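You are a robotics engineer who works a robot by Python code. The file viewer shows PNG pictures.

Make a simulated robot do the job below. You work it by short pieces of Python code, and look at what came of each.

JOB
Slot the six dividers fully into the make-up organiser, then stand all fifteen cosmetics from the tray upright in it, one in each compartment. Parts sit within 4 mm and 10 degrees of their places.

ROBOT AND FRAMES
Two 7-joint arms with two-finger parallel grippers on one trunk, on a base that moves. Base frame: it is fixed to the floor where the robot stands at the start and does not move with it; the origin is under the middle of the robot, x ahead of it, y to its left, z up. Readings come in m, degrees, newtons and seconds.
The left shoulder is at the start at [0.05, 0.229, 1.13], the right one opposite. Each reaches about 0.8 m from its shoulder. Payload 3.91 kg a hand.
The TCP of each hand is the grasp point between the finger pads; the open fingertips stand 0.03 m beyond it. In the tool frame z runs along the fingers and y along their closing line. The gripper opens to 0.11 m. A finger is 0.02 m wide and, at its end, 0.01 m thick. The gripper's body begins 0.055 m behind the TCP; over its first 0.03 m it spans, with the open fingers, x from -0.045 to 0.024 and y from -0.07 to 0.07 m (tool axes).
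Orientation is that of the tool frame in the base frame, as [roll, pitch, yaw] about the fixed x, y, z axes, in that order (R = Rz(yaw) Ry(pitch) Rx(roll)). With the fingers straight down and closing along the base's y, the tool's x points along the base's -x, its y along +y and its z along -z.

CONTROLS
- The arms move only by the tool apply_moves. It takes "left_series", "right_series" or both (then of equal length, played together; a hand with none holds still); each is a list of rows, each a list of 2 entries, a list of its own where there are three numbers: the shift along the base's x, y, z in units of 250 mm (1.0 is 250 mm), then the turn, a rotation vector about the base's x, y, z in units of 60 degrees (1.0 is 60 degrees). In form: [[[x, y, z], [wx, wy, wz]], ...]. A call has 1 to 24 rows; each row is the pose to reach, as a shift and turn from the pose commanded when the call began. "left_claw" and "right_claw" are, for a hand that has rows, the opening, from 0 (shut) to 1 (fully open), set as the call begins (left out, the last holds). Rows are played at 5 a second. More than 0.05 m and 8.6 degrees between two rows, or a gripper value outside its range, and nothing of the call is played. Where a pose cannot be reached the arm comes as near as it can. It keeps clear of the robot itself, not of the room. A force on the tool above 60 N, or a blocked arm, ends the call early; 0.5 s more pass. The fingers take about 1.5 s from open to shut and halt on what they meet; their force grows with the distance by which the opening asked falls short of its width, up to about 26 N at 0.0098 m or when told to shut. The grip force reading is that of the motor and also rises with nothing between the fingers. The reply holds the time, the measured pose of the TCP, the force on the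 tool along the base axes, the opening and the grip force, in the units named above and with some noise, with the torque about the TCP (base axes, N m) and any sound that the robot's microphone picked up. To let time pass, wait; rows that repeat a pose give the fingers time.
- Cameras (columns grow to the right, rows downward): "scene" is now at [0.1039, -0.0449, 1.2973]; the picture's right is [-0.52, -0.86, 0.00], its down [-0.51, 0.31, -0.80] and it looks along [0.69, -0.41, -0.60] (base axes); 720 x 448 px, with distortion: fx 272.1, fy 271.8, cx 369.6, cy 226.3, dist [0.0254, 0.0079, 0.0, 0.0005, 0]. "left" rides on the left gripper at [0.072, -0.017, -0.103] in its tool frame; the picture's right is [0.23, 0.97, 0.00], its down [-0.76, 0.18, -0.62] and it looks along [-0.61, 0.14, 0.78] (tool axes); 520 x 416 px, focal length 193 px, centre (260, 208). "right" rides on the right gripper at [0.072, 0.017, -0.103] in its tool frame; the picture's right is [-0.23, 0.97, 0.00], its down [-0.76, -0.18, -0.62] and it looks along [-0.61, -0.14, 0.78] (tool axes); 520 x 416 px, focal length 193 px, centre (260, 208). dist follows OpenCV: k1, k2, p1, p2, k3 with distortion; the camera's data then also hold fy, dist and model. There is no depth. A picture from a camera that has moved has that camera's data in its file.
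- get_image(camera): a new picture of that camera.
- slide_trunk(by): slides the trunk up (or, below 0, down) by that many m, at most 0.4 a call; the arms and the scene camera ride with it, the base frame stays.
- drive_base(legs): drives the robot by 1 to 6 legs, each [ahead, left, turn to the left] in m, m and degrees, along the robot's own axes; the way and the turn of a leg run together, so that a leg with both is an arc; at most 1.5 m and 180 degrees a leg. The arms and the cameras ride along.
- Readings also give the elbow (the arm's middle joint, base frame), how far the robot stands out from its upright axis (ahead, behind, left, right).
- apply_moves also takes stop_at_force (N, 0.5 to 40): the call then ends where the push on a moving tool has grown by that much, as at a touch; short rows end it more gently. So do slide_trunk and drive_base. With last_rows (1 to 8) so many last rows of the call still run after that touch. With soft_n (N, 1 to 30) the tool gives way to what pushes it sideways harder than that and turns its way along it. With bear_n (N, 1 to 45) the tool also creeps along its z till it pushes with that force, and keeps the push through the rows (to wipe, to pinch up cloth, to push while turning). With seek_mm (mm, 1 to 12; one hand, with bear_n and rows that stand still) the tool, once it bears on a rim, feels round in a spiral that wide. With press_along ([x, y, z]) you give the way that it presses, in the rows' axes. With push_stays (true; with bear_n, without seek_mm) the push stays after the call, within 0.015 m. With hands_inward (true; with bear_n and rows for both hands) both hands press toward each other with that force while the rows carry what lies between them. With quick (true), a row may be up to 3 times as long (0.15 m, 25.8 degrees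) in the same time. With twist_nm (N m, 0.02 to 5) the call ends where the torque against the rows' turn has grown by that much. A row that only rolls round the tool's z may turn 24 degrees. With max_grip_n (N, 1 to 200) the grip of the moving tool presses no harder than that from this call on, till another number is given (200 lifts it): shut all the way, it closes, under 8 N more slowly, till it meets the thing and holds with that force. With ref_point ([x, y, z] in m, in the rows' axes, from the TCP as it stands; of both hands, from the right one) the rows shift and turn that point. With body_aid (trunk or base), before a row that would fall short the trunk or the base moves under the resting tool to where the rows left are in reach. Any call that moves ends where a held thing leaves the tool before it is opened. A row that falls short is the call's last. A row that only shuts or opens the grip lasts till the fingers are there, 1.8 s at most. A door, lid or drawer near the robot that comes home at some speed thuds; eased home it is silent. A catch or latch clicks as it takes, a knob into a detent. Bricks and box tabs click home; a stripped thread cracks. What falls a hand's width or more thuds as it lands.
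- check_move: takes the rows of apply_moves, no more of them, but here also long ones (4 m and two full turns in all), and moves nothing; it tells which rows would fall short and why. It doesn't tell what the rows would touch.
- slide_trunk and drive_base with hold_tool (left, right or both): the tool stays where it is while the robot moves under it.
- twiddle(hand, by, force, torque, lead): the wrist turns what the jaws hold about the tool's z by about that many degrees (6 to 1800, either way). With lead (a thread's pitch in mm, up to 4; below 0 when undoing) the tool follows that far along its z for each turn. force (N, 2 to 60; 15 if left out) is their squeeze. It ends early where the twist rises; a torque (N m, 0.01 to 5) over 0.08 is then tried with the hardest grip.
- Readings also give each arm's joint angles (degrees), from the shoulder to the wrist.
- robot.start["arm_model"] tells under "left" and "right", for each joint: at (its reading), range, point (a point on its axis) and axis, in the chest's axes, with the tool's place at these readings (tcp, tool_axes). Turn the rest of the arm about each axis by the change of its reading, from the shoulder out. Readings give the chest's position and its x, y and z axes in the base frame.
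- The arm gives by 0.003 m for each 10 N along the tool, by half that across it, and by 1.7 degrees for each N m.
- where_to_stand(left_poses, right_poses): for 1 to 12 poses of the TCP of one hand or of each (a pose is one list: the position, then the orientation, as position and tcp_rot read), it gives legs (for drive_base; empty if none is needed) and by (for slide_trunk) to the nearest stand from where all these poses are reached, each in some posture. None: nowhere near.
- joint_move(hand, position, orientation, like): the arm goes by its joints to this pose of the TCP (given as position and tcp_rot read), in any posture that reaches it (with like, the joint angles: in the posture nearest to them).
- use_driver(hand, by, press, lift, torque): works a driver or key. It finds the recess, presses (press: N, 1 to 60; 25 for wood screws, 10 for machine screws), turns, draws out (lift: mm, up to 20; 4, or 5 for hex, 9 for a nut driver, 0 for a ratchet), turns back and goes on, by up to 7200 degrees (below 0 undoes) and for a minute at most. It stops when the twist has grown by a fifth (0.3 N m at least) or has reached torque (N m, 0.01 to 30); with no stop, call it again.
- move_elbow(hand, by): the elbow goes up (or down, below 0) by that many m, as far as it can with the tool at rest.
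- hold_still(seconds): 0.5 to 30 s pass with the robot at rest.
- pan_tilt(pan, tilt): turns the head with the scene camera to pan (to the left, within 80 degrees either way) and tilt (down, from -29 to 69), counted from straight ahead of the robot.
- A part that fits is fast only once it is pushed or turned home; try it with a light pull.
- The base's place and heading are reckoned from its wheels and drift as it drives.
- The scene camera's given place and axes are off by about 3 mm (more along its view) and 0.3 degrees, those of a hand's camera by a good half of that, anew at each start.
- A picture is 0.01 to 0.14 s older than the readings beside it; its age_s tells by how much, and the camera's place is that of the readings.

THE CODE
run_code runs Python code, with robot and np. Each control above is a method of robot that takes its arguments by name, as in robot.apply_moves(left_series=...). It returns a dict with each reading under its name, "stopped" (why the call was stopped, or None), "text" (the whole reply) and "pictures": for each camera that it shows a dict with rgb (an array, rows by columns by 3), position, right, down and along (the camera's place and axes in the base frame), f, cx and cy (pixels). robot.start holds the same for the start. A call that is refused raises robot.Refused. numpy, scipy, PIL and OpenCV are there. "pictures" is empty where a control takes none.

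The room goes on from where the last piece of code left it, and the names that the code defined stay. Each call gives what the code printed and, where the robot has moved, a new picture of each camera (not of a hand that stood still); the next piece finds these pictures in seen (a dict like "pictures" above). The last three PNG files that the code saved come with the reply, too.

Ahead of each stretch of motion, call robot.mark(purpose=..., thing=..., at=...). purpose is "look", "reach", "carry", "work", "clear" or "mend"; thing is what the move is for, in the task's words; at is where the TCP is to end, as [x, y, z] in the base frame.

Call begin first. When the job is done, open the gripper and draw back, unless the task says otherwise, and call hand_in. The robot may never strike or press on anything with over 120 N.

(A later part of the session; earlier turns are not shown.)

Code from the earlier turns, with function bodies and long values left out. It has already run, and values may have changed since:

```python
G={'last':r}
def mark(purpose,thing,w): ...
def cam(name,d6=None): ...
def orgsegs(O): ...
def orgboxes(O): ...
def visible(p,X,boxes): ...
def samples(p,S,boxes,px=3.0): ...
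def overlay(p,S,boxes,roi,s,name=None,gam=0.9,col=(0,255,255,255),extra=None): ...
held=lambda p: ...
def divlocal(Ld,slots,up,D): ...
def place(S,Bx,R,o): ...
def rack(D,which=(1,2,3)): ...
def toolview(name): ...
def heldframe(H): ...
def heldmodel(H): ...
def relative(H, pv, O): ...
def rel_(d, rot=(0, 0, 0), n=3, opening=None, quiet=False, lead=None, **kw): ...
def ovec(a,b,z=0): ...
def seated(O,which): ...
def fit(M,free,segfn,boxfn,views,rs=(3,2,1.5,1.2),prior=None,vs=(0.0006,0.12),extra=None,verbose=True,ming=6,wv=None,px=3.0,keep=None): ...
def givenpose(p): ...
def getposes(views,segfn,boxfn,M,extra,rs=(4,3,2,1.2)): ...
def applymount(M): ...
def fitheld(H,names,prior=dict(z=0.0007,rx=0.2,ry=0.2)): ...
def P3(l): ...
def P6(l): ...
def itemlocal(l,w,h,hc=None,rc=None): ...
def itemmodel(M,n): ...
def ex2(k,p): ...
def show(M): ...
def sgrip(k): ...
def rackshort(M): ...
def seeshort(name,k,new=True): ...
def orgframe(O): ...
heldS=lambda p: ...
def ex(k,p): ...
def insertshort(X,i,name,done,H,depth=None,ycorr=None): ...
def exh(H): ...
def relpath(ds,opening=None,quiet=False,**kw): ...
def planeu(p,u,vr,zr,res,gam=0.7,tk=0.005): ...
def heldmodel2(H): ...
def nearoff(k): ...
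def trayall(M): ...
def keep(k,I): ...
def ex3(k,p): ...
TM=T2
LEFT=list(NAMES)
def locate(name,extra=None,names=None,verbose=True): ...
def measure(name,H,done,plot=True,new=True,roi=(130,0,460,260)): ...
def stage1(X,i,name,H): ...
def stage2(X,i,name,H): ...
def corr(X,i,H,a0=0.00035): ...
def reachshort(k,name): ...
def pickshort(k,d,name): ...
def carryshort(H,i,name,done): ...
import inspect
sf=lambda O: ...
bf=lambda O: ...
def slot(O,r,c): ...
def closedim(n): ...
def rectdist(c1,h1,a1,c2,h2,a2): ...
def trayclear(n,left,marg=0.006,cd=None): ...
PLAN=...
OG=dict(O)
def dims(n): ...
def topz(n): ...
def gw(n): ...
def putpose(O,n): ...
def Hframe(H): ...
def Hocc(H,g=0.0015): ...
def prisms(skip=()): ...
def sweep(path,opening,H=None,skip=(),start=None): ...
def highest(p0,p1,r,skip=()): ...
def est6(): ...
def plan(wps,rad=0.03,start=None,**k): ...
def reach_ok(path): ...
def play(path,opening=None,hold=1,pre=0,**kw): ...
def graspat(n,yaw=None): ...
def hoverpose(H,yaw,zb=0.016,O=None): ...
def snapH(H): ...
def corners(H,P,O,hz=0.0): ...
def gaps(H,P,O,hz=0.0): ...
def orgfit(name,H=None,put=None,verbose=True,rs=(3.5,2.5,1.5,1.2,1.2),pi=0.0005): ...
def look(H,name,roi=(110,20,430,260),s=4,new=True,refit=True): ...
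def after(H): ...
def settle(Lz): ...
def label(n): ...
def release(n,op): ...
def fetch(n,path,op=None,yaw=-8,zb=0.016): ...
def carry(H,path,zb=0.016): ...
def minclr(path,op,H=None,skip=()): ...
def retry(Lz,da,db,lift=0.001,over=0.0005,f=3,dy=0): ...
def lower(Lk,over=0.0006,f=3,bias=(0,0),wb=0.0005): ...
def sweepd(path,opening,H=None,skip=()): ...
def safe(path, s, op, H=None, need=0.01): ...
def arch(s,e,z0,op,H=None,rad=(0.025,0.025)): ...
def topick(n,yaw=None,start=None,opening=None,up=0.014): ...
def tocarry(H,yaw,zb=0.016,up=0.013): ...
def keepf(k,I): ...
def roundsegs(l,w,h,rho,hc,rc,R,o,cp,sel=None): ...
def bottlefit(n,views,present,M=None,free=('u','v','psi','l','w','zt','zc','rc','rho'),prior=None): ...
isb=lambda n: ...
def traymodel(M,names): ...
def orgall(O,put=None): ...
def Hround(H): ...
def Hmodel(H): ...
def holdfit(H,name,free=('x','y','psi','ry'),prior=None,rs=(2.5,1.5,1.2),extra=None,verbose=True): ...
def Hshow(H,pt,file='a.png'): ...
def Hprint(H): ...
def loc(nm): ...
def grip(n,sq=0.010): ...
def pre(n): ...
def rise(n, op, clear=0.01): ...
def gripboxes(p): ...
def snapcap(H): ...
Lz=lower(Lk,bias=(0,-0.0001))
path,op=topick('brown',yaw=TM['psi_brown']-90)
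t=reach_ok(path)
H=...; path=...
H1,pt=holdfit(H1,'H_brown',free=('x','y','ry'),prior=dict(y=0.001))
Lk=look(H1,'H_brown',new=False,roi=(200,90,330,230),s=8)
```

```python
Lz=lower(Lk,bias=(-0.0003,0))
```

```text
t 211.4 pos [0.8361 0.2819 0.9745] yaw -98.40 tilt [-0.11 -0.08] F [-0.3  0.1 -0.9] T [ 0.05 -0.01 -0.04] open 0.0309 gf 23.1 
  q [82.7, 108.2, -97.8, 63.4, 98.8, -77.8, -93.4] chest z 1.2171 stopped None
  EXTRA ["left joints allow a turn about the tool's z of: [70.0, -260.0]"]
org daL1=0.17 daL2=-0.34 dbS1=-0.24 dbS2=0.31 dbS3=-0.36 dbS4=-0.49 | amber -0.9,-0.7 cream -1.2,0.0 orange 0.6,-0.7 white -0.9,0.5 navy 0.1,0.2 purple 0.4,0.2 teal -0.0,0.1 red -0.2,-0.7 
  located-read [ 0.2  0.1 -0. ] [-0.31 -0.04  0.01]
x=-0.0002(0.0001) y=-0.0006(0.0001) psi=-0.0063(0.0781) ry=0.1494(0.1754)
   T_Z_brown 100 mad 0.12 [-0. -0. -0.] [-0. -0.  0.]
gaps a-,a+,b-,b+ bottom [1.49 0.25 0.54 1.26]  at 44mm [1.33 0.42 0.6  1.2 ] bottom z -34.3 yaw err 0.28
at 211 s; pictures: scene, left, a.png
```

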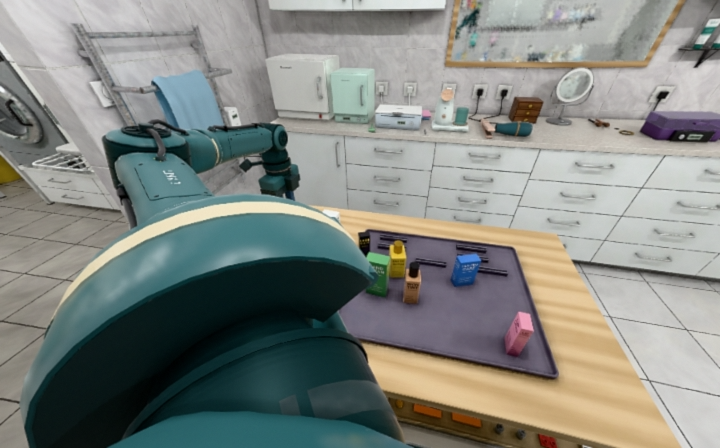

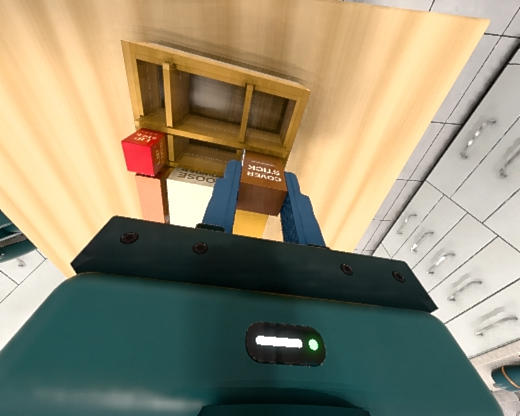

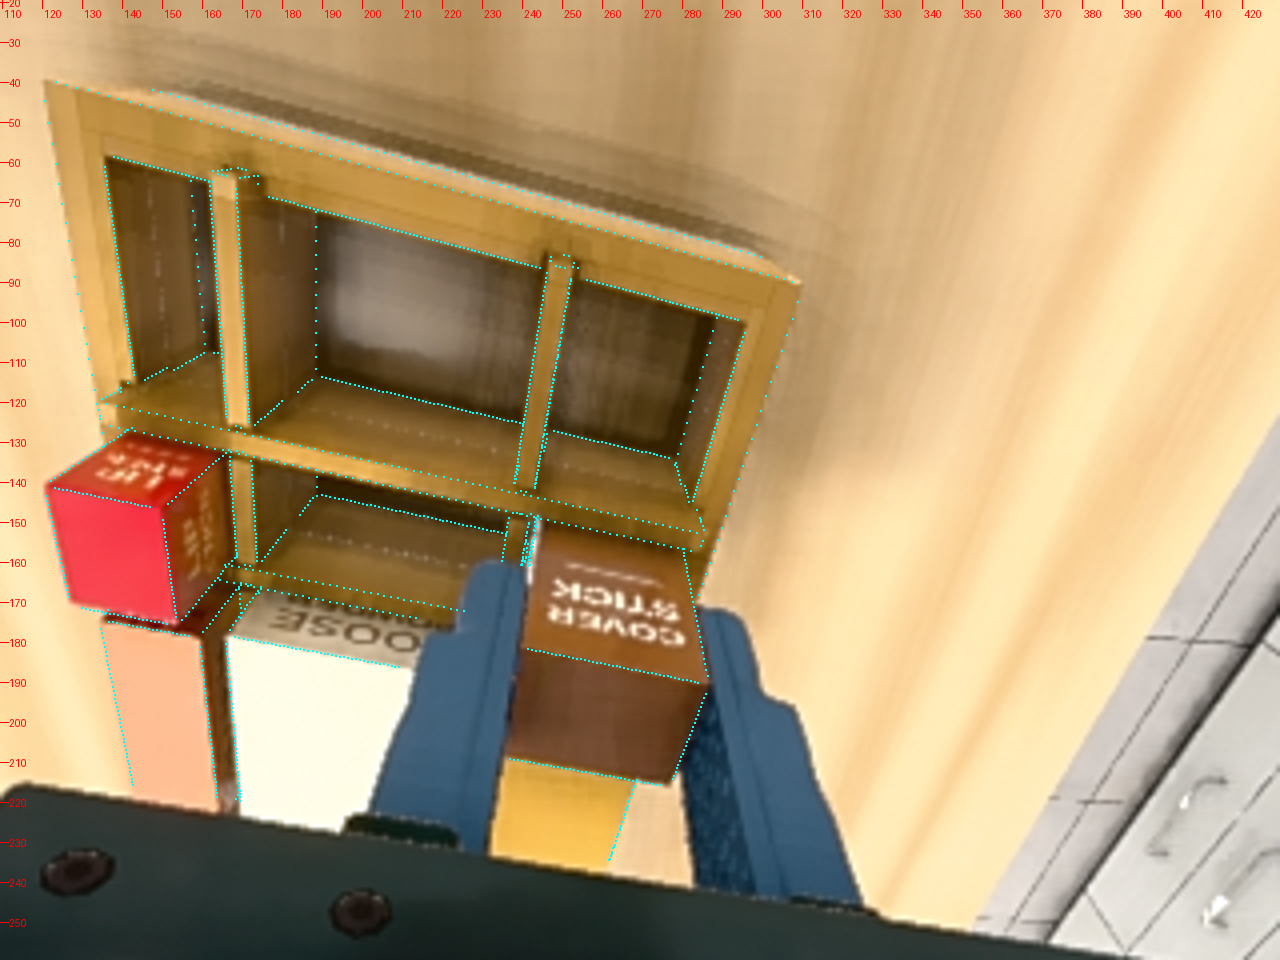

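```python
exec(inspect.getsource(snapH).replace('np.array([o[0],0.0,o[2]])','np.array([o[0],-0.00035,o[2]])'))
def trayocc(name):
    p=cam(name); return [(p['R'].T@(c-p['tcp']),hs+0.001,p['R'].T@Rb) for c,hs,Rb in (traymodel(TM,LEFT)[1] if LEFT else [])]
def fetch(n,path,op=None,yaw=-8,zb=0.016):
    mark('reach',label(n),path[-1]); r=play(path,opening=op)
    if r['stopped']: return None,None
    P=pre(n); d=(graspat(n)[:3]-P['tcp'])@P['R']
    if abs(d[0])>0.003 or abs(d[1])>0.003 or abs(d[2])>0.0025: print('OFF'); return None,None
    H=grip(n,0.010)
    if PLAN[n][5]: H=snapcap(H); H,pt=holdfit(H,'G_'+n,free=('x','y','psi','ry'),extra=trayocc('G_'+n),prior=dict(y=0.0002))
    else: H=snapH(H); H,pt=holdfit(H,'G_'+n,free=('x','y','ry'),extra=trayocc('G_'+n),prior=dict(y=0.0002))
    Hshow(H,pt,'b.png')
    return H,tocarry(H,yaw,zb)
PLAN['blue']=('m',4,'l','B',0.0155,0)
settle(Lz)
path,op=topick('blue',opening=0.040); t=reach_ok(path); print(t)
if 'every row' in t:
    release('brown',op); H,path=fetch('blue',path,yaw=-8)
    if H and G['ok']: Lk=carry(H,path); print(Lk['da'],Lk['db']); Hprint(H); Hprint(Lk['H'])
```

```text
z 1.019 15 rows [('fing', 'brown', 3.7), ('fing2', 'brown', 3.7), ('fing', 'cream', 8.5), ('fing', 'blue', 8.6), ('fing', 'amber', 9.1), ('fing', 'white', 14.0)]  []
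every row is in reach
t 212.0 pos [0.8361 0.2819 0.9745] yaw -98.40 tilt [-0.11 -0.08] F [-0.2  0.4 -0.5] T [-0.01 -0.    0.  ] open 0.0399 gf 0.1 
  q [82.7, 108.2, -97.8, 63.4, 98.9, -77.8, -93.4] chest z 1.2171 stopped None
  EXTRA ["left joints allow a turn about the tool's z of: [70.0, -260.0]"]
read-aim [-1.7 -0.8  1. ]
t 215.4 pos [ 0.746  -0.2072  0.9621] yaw -68.90 tilt [0.06 0.13] F [-0.1  0.9 -0.2] T [ 0.01 -0.02  0.01] open 0.0399 gf 0.0 
  q [79.7, 61.5, -88.4, 88.0, 85.5, -82.5, 8.5] chest z 1.2213 stopped None
  EXTRA ["left joints allow a turn about the tool's z of: [180.0, -160.0]"]
zf=0.8652(0.0000)
   P_blue 229 mad 0.15 [1.5 0.3 0.2] [ 0.04  0.06 -0.13]
tcp-aim [-0.4 -0.5  1. ]
t 216.2 pos [ 0.7482 -0.2072  0.9628] yaw -68.90 tilt [0.06 0.13] F [-0.2 -0.1 -0.2] T [ 0.03 -0.02  0.03] open 0.0215 gf 22.9 
  q [79.6, 61.5, -88.3, 87.9, 85.4, -82.4, 8.4] chest z 1.2214 stopped None
  EXTRA ["left joints allow a turn about the tool's z of: [180.0, -160.0]"]
u_blue=0.7478(0.0003) v_blue=-0.2060(0.0003) psi_blue=-68.7897(0.3450)
   G_blue 192 mad 0.11 [-0.   1.3 -0. ] [-0.03  0.03 -0.05]
x=-0.0000(0.0001) y=-0.0001(0.0001) psi=0.0267(0.1524) ry=0.1127(0.1234) rx=-0.0638(0.0855)
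   T_G_blue 145 mad 0.14 [ 0.  0. -0.] [ 0. -0. -0.]
in hand: bottom [-0.02 -0.05 97.63] top [-0.07 -0.33 16.17] x-axis 179.87
tcp [ 0.7481 -0.2059  0.9628] est [ 0.7477 -0.2064  0.9611]
x=-0.0000(0.0001) y=0.0001(0.0001) ry=0.0407(0.1215)
   T_G_blue 144 mad 0.20 [ 0. -0. -0.] [ 0. -0.  0.]
blue hover [ 0.7892  0.288   1.0267 -8.1    -0.0038 -0.0264]
z 1.086 17 rows [('item', 'org', 5.9), ('item', 'cream', 6.2), ('item', 'red', 6.6), ('item', 'brown', 6.8), ('item', 'amber', 8.6), ('item', 'orange', 8.6)]  []
every row is in reach
read-aim [ 0.7 -1.  -0.2]
t 220.0 pos [0.7899 0.287  1.0265] yaw -8.20 tilt [-0.14 -0.28] F [-0.5  0.3 -0.1] T [0.   0.   0.02] open 0.0215 gf 22.9 
  q [92.3, 119.3, -90.1, 78.3, 88.5, -91.3, 1.8] chest z 1.2139 stopped None
  EXTRA ["left joints allow a turn about the tool's z of: [170.0, -170.0]"]
org daL1=0.08 daL2=-0.74 dbS1=0.03 dbS2=-0.06 dbS3=-0.83 dbS4=-0.57 | amber -1.3,-0.4 cream -1.0,0.2 orange 0.9,-0.3 white -0.1,0.8 navy 0.4,0.4 purple 0.2,0.5 teal -0.0,0.1 red -0.2,-0.1 brown 0.3,-0.6 
  located-read [ 0.8  0.8 -1.5] [0.18 0.11 0.13]
x=0.0003(0.0001) y=0.0000(0.0001) psi=0.0268(0.0756) ry=-0.1410(0.0941)
   T_H_blue 143 mad 0.22 [-0.  0. -0.] [-0. -0. -0.]
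gaps a-,a+,b-,b+ bottom [ 2.77 -0.72  1.77  0.55]  at 44mm [ 2.54 -0.49  1.82  0.51] bottom z 14.1 yaw err -0.02
-0.0016520277237732919 -0.0006296115708806838
in hand: bottom [ 0.01 -0.26 97.63] top [-0.1  -0.26 16.17] x-axis 180.0
in hand: bottom [ 0.07 -0.33 97.63] top [ 0.22 -0.33 16.16] x-axis -179.97
at 220 s; pictures: scene, left, b.png, a.png
```

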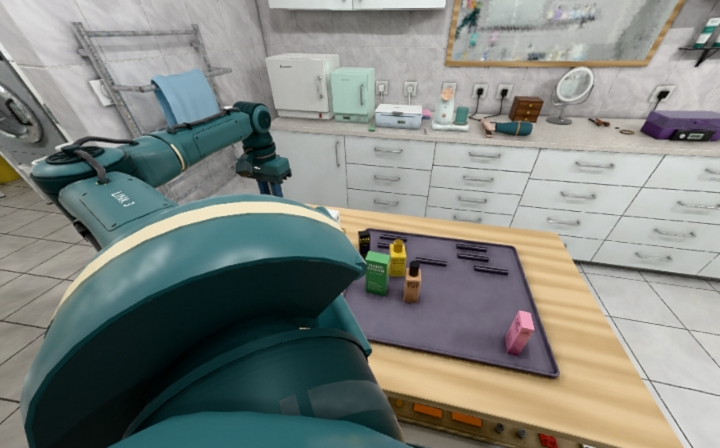

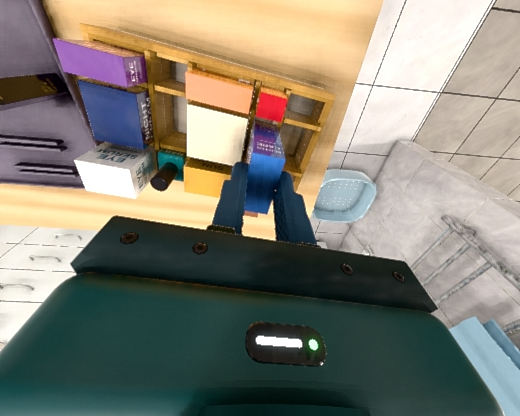

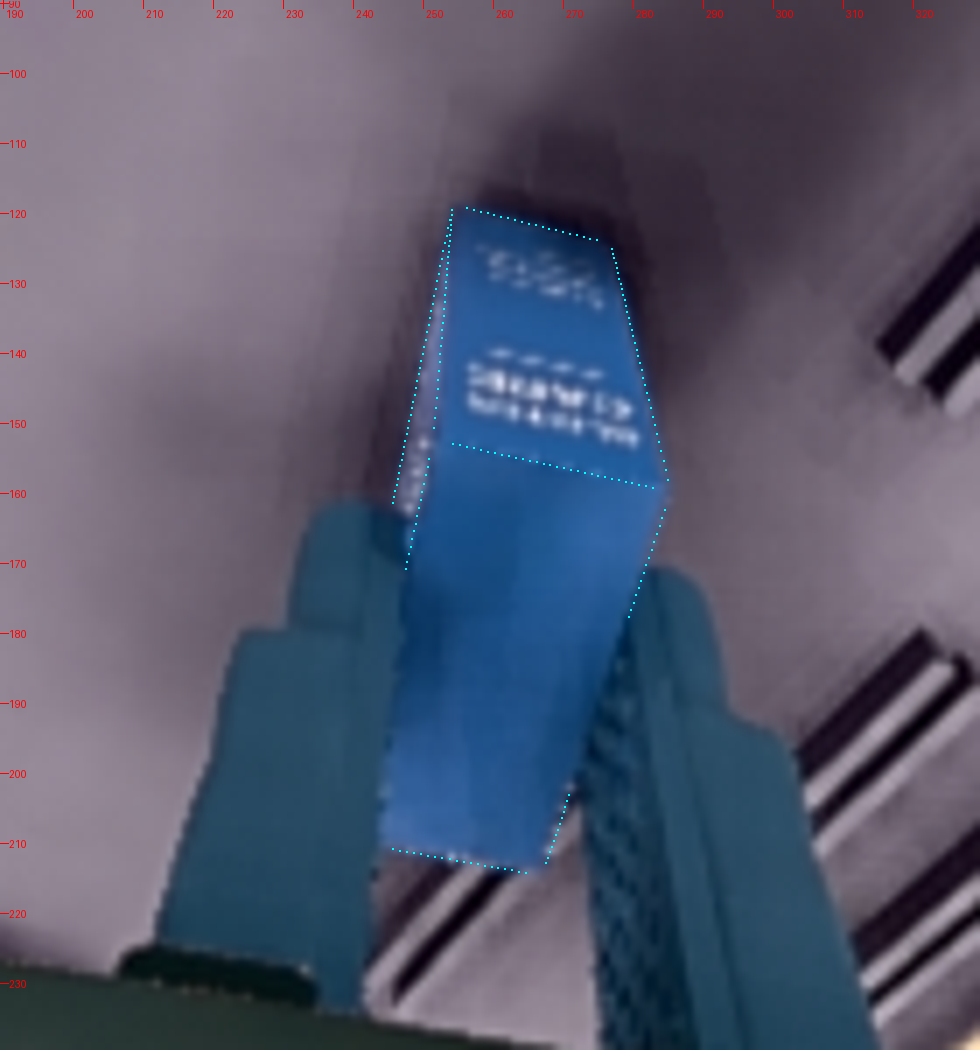

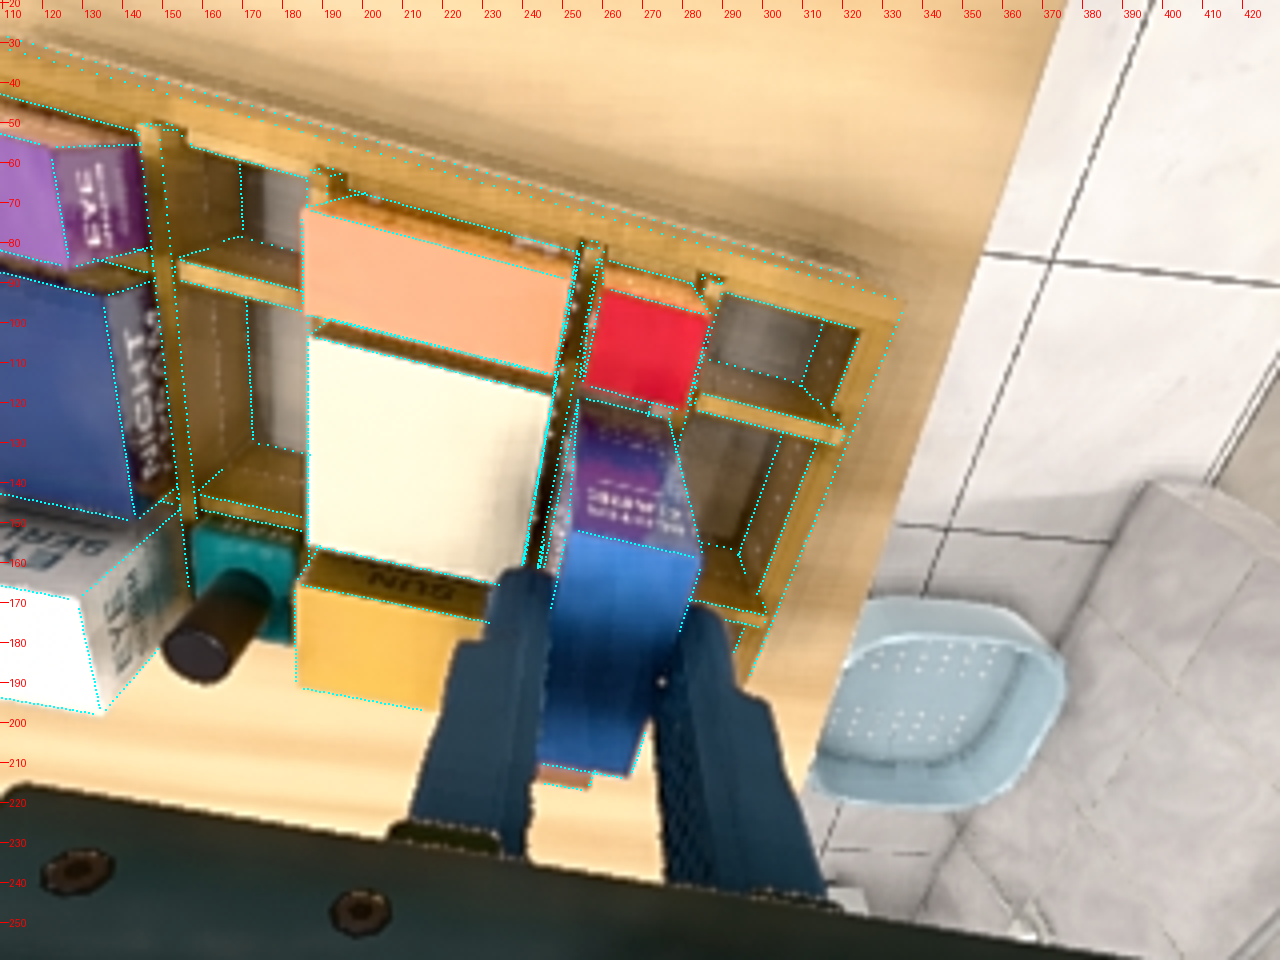

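```python
Lz=lower(Lk,bias=(0.00025,0.00025))
```

```text
t 222.8 pos [0.7872 0.2874 0.9784] yaw -8.20 tilt [-0.14 -0.28] F [ 0.2  0.4 -1.6] T [0.01 0.   0.  ] open 0.0215 gf 22.3 
  q [93.6, 119.3, -99.5, 78.1, 89.6, -83.0, 1.8] chest z 1.2139 stopped None
  EXTRA ["left joints allow a turn about the tool's z of: [170.0, -170.0]"]
org daL1=-0.32 daL2=-0.73 dbS1=-0.12 dbS2=0.39 dbS3=0.32 dbS4=-0.34 | amber -1.2,-0.6 cream -1.1,-0.3 orange 0.7,-0.4 white -0.2,0.5 navy 0.2,0.2 purple 0.4,0.4 teal -0.0,0.1 red -0.3,-0.3 brown 0.4,-1.0 
  located-read [ 0.7  0.4 -1.8] [ 0.25 -0.06  0.12]
x=0.0003(0.0001) y=0.0001(0.0001) psi=0.0062(0.0766) ry=-0.2598(0.1710)
   T_Z_blue 77 mad 0.18 [ 0. -0.  0.] [0. 0. 0.]
gaps a-,a+,b-,b+ bottom [0.84 1.61 0.47 0.92]  at 44mm [0.4  2.05 0.45 0.94] bottom z -34.4 yaw err -0.04
at 223 s; pictures: scene, left, a.png
```

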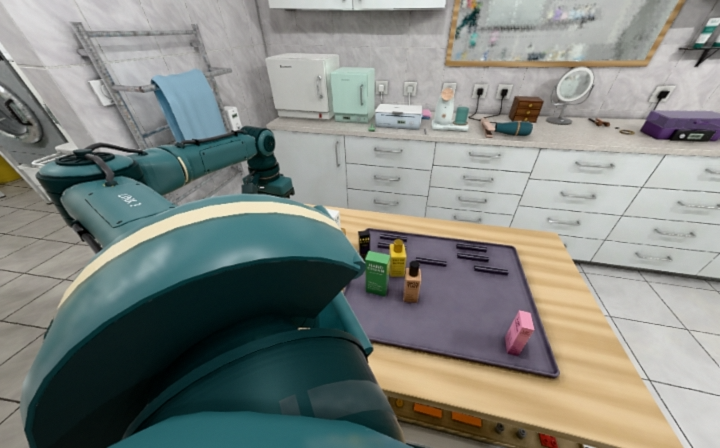

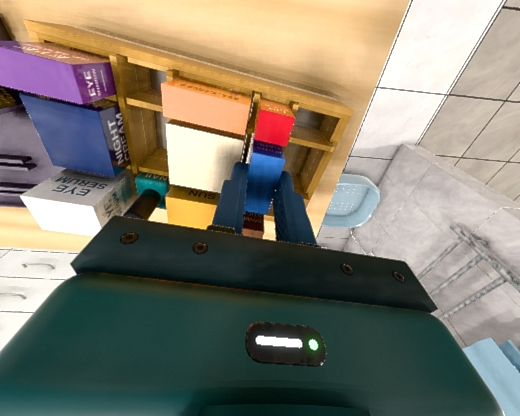

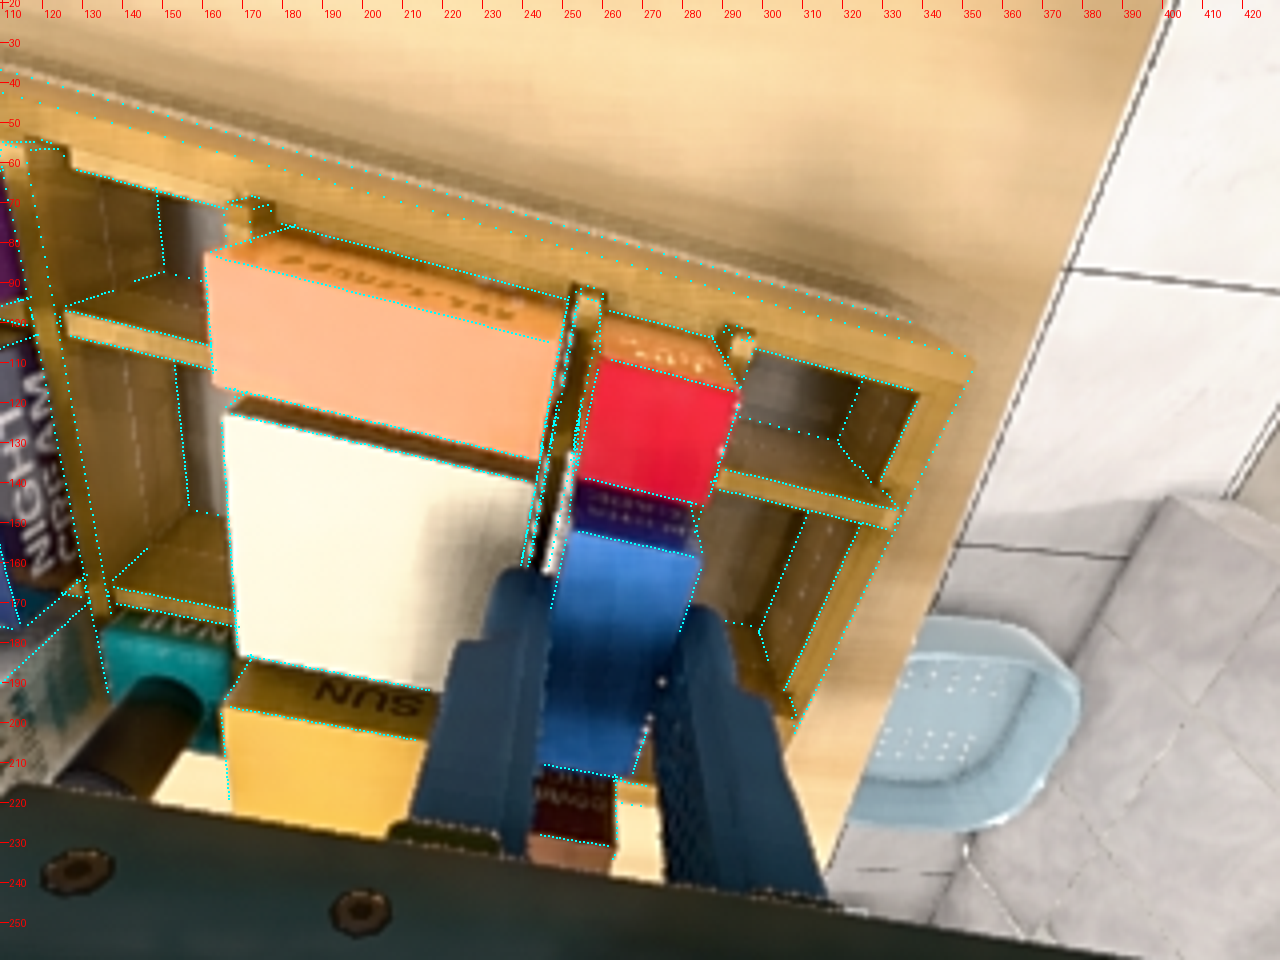

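```python
DV=dict(daL1=0.0001,daL2=-0.00055,dbS1=-0.0002,dbS2=0.00028,dbS3=-0.00028,dbS4=-0.00052)
_s=settle
def settle(Lz): _s(Lz); OG.update(DV)
settle(Lz)
path,op=topick('perf'); t=reach_ok(path); print(t)
if 'every row' in t:
    release('blue',op); H,path=fetch('perf',path,yaw=-98); Hprint(H)
```

```text
z 1.019 12 rows [('fing', 'cream', 4.4), ('fing', 'perf', 10.3), ('fing', 'white', 14.0), ('fing', 'blue', 18.0), ('fing', 'orange', 18.3), ('fing', 'perfcap', 19.3)]  []
every row is in reach
t 223.8 pos [0.7872 0.2874 0.9784] yaw -8.20 tilt [-0.14 -0.28] F [0.5 0.2 0.3] T [-0.01 -0.01  0.01] open 0.0607 gf 0.0 
  q [93.6, 119.3, -99.6, 78.1, 89.6, -83.0, 1.8] chest z 1.2139 stopped None
  EXTRA ["left joints allow a turn about the tool's z of: [170.0, -170.0]"]
read-aim [-0.   0.2 -0.1]
t 226.6 pos [ 0.7528 -0.0425  0.9713] yaw -77.70 tilt [-0.06 -0.22] F [-0.2 -0.1 -0.6] T [-0.03  0.03 -0.02] open 0.0607 gf 0.1 
  q [85.4, 89.7, -95.1, 104.1, 87.4, -80.6, -12.1] chest z 1.2147 stopped None
  EXTRA ["left joints allow a turn about the tool's z of: [160.0, -180.0]"]
zf=0.8652(0.0000)
   P_perf 278 mad 0.19 [-0.6 -0.7 -0.5] [ 0.07 -0.1   0.01]
tcp-aim [-0.4 -0.3 -0.7]
t 227.4 pos [ 0.7528 -0.0422  0.9713] yaw -77.60 tilt [-0.05 -0.22] F [0.3 1.1 0.5] T [ 0.03  0.01 -0.01] open 0.0386 gf 0.1 
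  q [85.4, 89.8, -95.1, 104.2, 87.4, -80.6, -12.1] chest z 1.2147 stopped None
  EXTRA ["left joints allow a turn about the tool's z of: [160.0, -180.0]"]
zf=0.8652(0.0000)
   G_perf 282 mad 0.19 [-0.6 -0.5 -0.6] [ 0.05 -0.12 -0.05]
x=0.0003(0.0001) y=0.0000(0.0001) psi=0.0227(0.1677) ry=0.0273(0.1128) rx=0.0547(0.1143)
   T_G_perf 129 mad 0.14 [-0. -0. -0.] [-0. -0. -0.]
in hand: bottom [  0.36  -0.35 105.53] top [ 0.19  0.28 10.31] x-axis 89.97
tcp [ 0.7523 -0.0426  0.9707] est [ 0.7528 -0.0427  0.9714]
x=0.0001(0.0001) y=0.0003(0.0001) ry=-0.0872(0.1172)
   T_G_perf 128 mad 0.16 [-0. -0. -0.] [0. 0. 0.]
perf hover [  0.7942   0.3224   1.0346 -98.1     -0.0059   0.0008]
z 1.114 15 rows [('item', 'org', 5.9), ('item', 'blue', 6.4), ('item', 'red', 9.4), ('item', 'brown', 9.8), ('item', 'cream', 35.5)]  []
every row is in reach
in hand: bottom [  0.34  -0.08 105.53] top [ 0.31 -0.08 10.31] x-axis 90.0
at 227 s; pictures: scene, left, b.png
```

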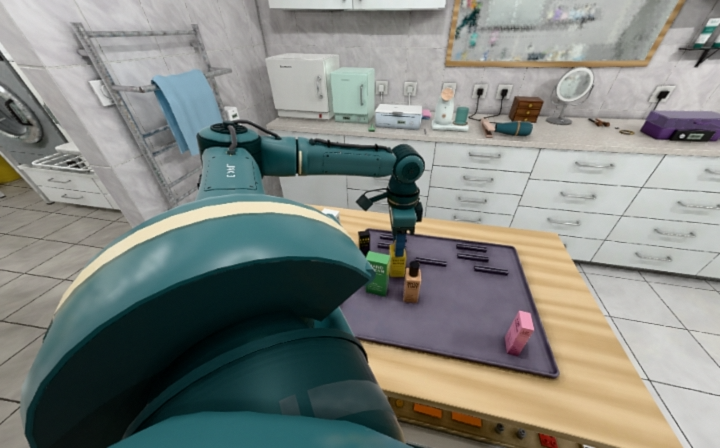

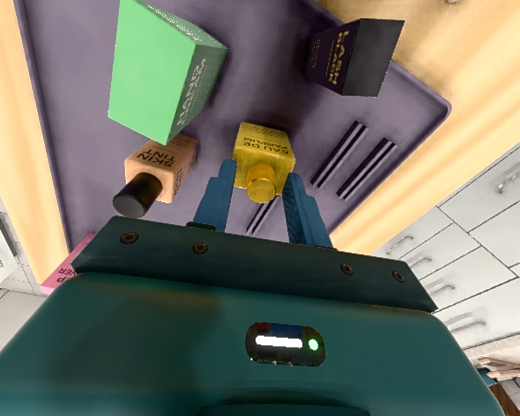

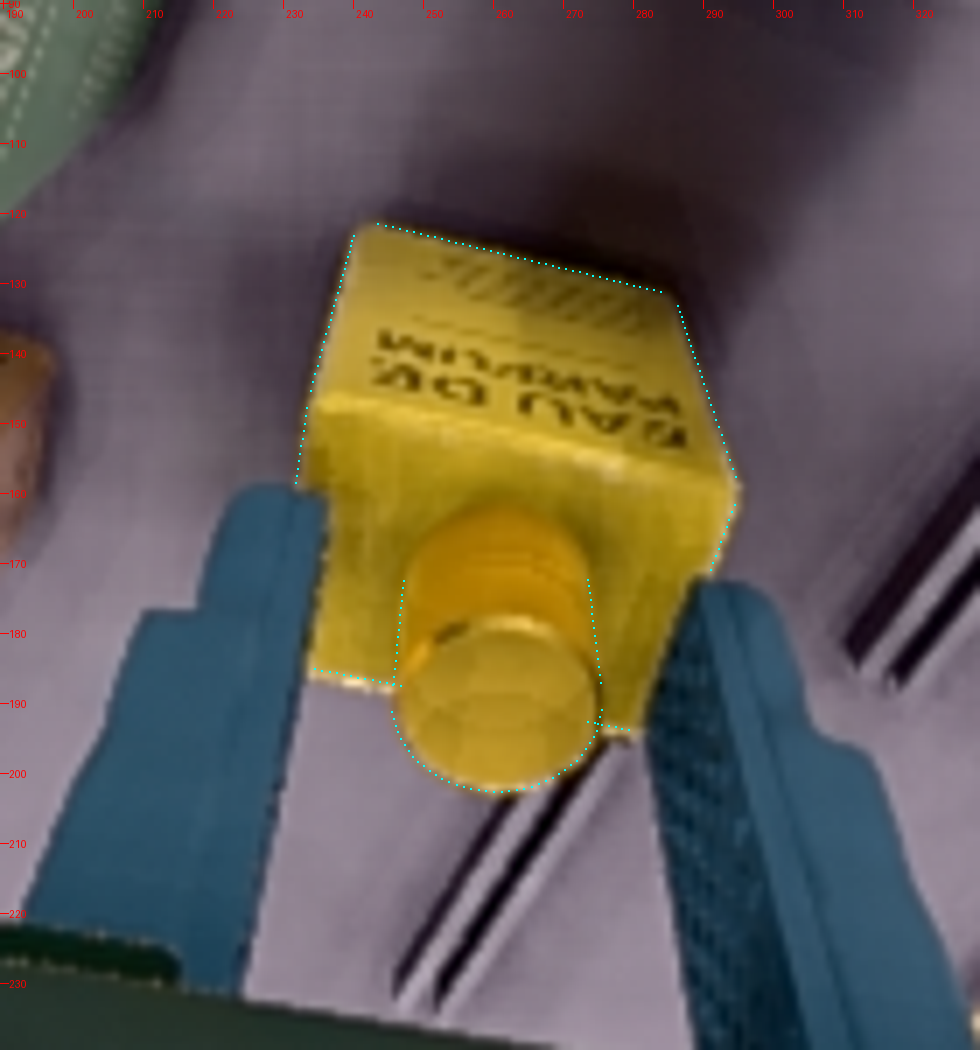

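```python
LEFT.append('perf'); PLAN['perf']=('m',5,'l','A',0.019,1)
H=grip('perf',0.010); H=snapcap(H); H,pt=holdfit(H,'G_perf',free=('x','y','psi','ry'),extra=trayocc('G_perf'),prior=dict(y=0.0002)); Hprint(H); Hshow(H,pt,'b.png')
path=tocarry(H,-98)
```

```text
t 228.2 pos [ 0.7529 -0.0422  0.9713] yaw -77.60 tilt [-0.05 -0.22] F [ 0.7  0.2 -0.4] T [-0.02 -0.01  0.  ] open 0.0208 gf 23.6 
  q [85.4, 89.8, -95.1, 104.1, 87.5, -80.6, -12.1] chest z 1.2147 stopped None
  EXTRA ["left joints allow a turn about the tool's z of: [160.0, -180.0]"]
zf=0.8652(0.0000)
   G_perf 281 mad 0.19 [-0.6 -0.6 -0.5] [ 0.06 -0.09 -0.04]
x=0.0003(0.0001) y=-0.0003(0.0001) psi=0.1230(0.3195) ry=0.0207(0.1194) rx=0.0044(0.1248)
   T_G_perf 113 mad 0.12 [-0.  0.  0.] [-0.  0. -0.]
in hand: bottom [  0.36  -0.62 105.58] top [ 0.23 -0.11 10.36] x-axis 90.08
tcp [ 0.7524 -0.0427  0.9708] est [ 0.7526 -0.0427  0.9711]
x=-0.0000(0.0001) y=-0.0000(0.0001) psi=-0.1559(0.3126) ry=0.0234(0.1240)
   T_G_perf 112 mad 0.16 [0. 0. 0.] [-0.  0. -0.]
in hand: bottom [  0.35  -0.31 105.58] top [ 0.18 -0.31 10.36] x-axis 89.93
perf hover [  0.7945   0.3224   1.0346 -98.173   -0.035    0.0049]
z 1.104 14 rows [('item', 'org', 5.9), ('item', 'blue', 6.4), ('item', 'brown', 9.3), ('item', 'red', 9.4), ('item', 'cream', 35.5), ('item', 'green', 39.0)]  []
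every row is in reach
at 228 s; pictures: scene, left, b.png
```

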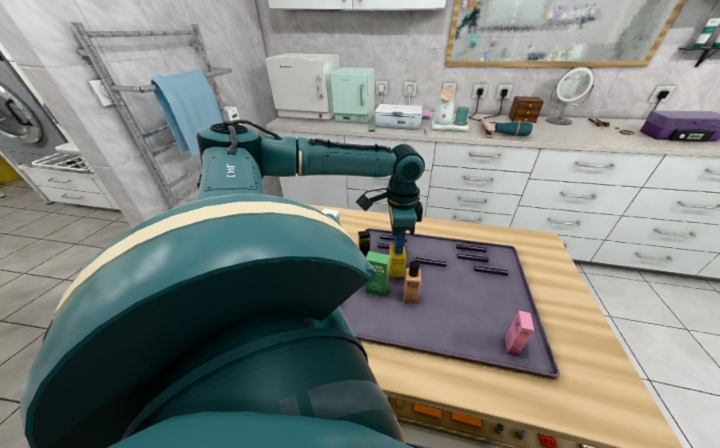

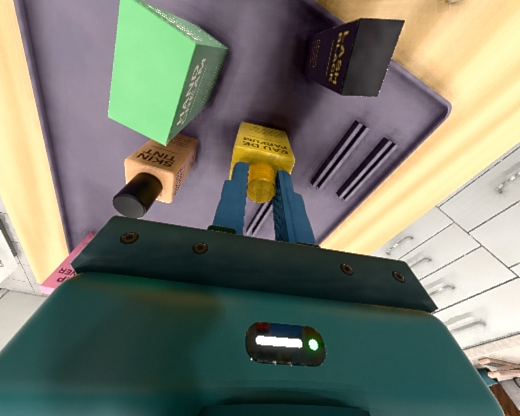

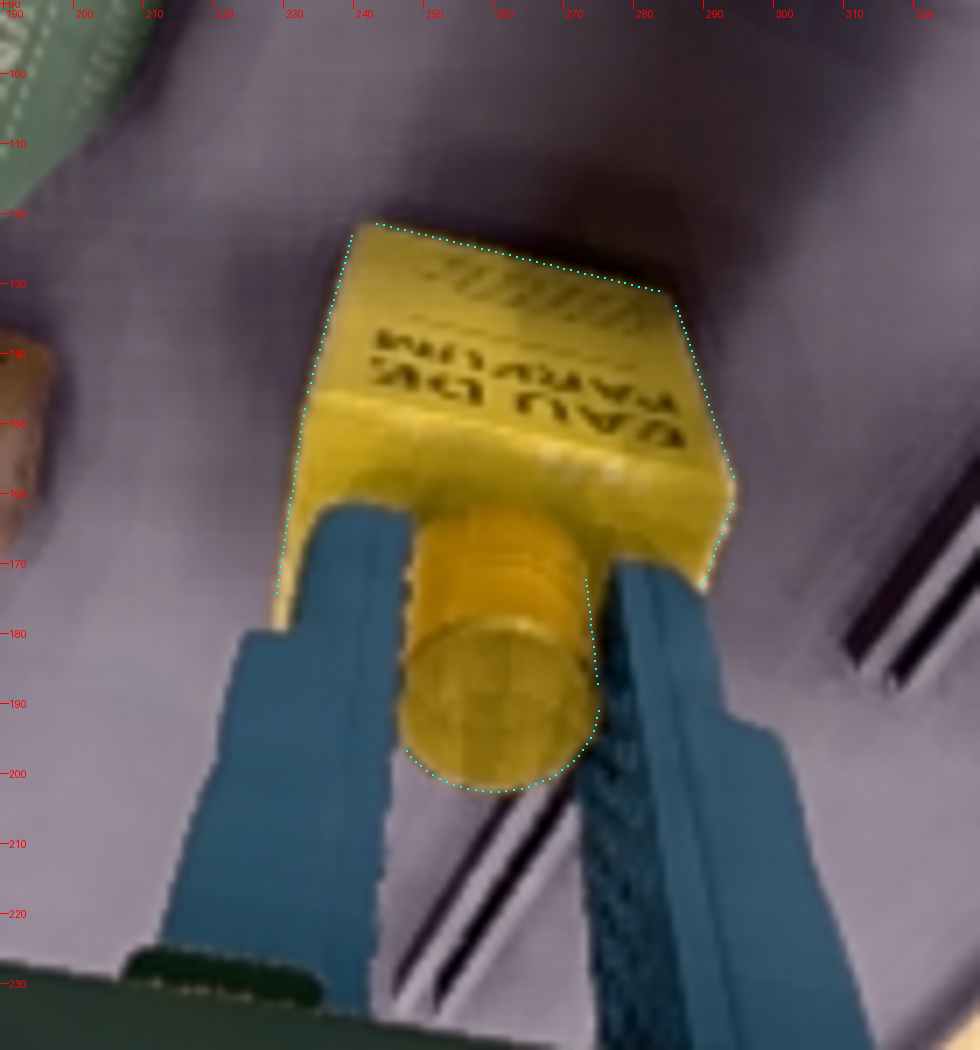

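```python
Lk=carry(H,path); print(Lk['da'],Lk['db']); Hprint(H); Hprint(Lk['H'])
```

```text
read-aim [0.5 0.6 1.8]
t 231.5 pos [0.7949 0.323  1.0364] yaw -98.10 tilt [-0.18  0.13] F [-0.6 -0.5 -1.6] T [-0.01 -0.    0.03] open 0.0208 gf 24.5 
  q [86.3, 118.2, -87.4, 70.0, 91.9, -90.2, -95.6] chest z 1.2155 stopped None
  EXTRA ["left joints allow a turn about the tool's z of: [70.0, -270.0]"]
org daL1=-0.04 daL2=-0.51 dbS1=-0.30 dbS2=0.30 dbS3=-0.30 dbS4=-0.21 | amber -0.9,-0.7 cream -0.7,-0.4 orange 0.5,-0.5 white -0.5,0.6 navy 0.1,0.2 purple 0.5,0.3 teal -0.0,0.1 red -0.0,-0.5 brown 0.6,-0.7 blue -1.0,-0.0 
  located-read [ 0.6 -0.9 -1.1] [ 0.13 -0.05 -0.01]
x=0.0001(0.0001) y=-0.0001(0.0001) psi=-0.0479(0.2831) ry=-0.0944(0.1022) rx=0.1346(0.1228)
   T_H_perf 114 mad 0.14 [-0.  0. -0.] [-0. -0. -0.]
gaps a-,a+,b-,b+ bottom [1.97 0.4  0.9  1.26]  at 44mm [2.11 0.26 1.06 1.1 ] bottom z 16.3 yaw err 0.05
-0.0008415556870121198 0.0001147635261800173
in hand: bottom [  0.35  -0.31 105.58] top [ 0.18 -0.31 10.36] x-axis 89.93
in hand: bottom [  0.3   -0.57 105.58] top [ 0.33 -0.35 10.36] x-axis 90.04
at 232 s; pictures: scene, left, a.png
```

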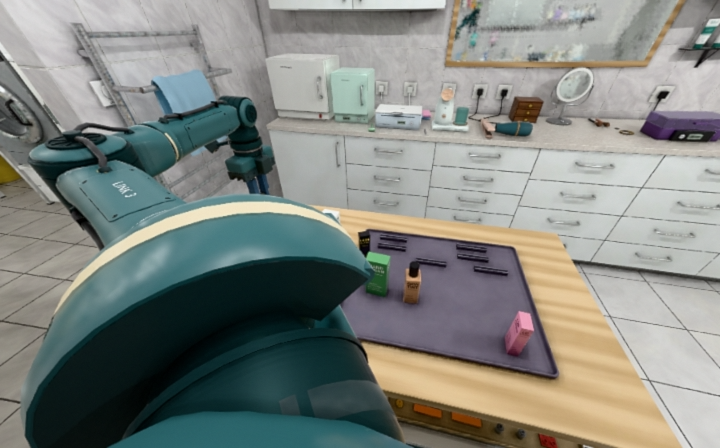

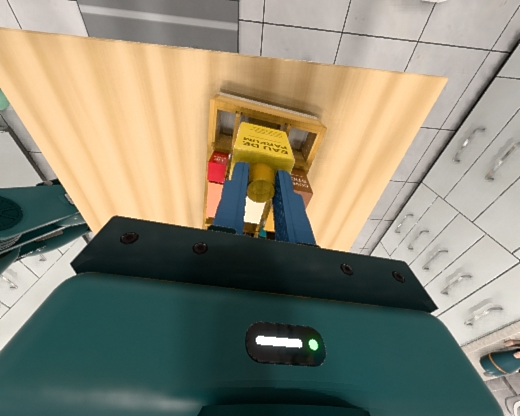

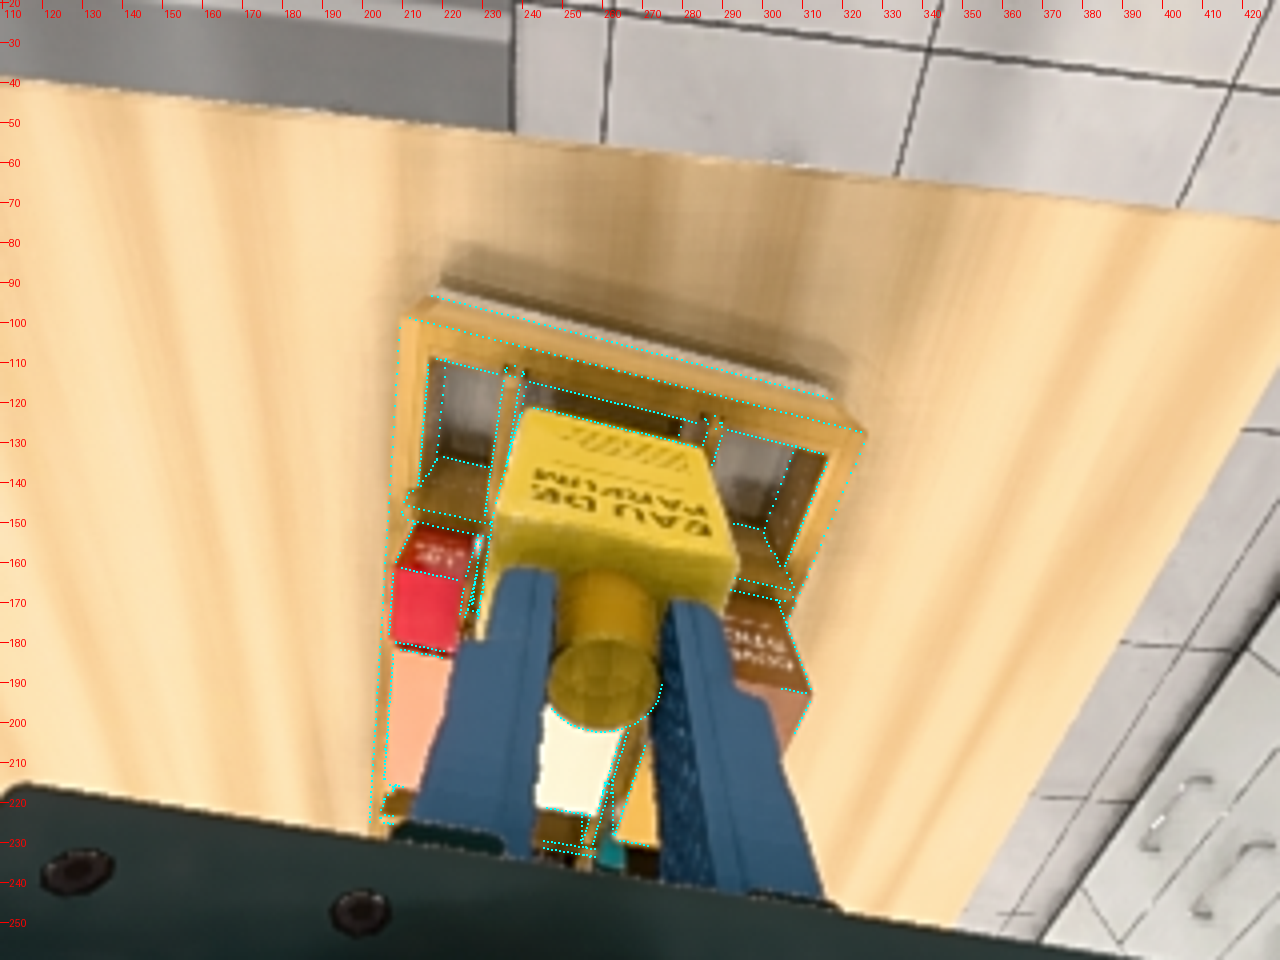

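```python
Lz=lower(Lk,bias=(0.0001,0))
```

```text
t 234.7 pos [0.7955 0.3229 0.9848] yaw -98.10 tilt [-0.2   0.03] F [-0.5  0.1  0.4] T [ 0.01 -0.04  0.02] open 0.0208 gf 24.1 
  q [88.7, 117.8, -97.7, 69.7, 93.8, -82.0, -95.7] chest z 1.2155 stopped stopped in row 12 (left hand): the force on the tool changed by as much as was asked; the commanded pose now lies on the row's line, as far along as the tool got
  EXTRA ["left joints allow a turn about the tool's z of: [70.0, -270.0]", "stopped in row 12 (left hand): the force on the tool changed by as much as was asked; the commanded pose now lies on the row's line, as far along as the tool got"]
org daL1=-0.06 daL2=-0.51 dbS1=-0.20 dbS2=0.28 dbS3=-0.28 dbS4=-0.70 | amber -1.1,-0.6 cream -0.8,-0.1 orange 0.4,-0.7 white -0.6,0.5 navy 0.1,0.2 purple 0.4,0.3 teal -0.0,0.1 red -0.2,-0.7 brown 0.5,-0.7 blue -1.0,0.2 
  located-read [-0.9 -0.8  0.2] [ 0.08  0.01 -0.02]
x=-0.0002(0.0001) y=0.0000(0.0001) psi=-0.1817(0.3922) ry=-0.1163(0.1794) rx=0.1513(0.1568)
   T_Z_perf 72 mad 0.18 [ 0. -0.  0.] [0. 0. 0.]
gaps a-,a+,b-,b+ bottom [1.32 1.06 0.86 1.77]  at 44mm [1.43 0.95 1.08 1.55] bottom z -34.0 yaw err -0.08
at 235 s; pictures: scene, left, a.png
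```

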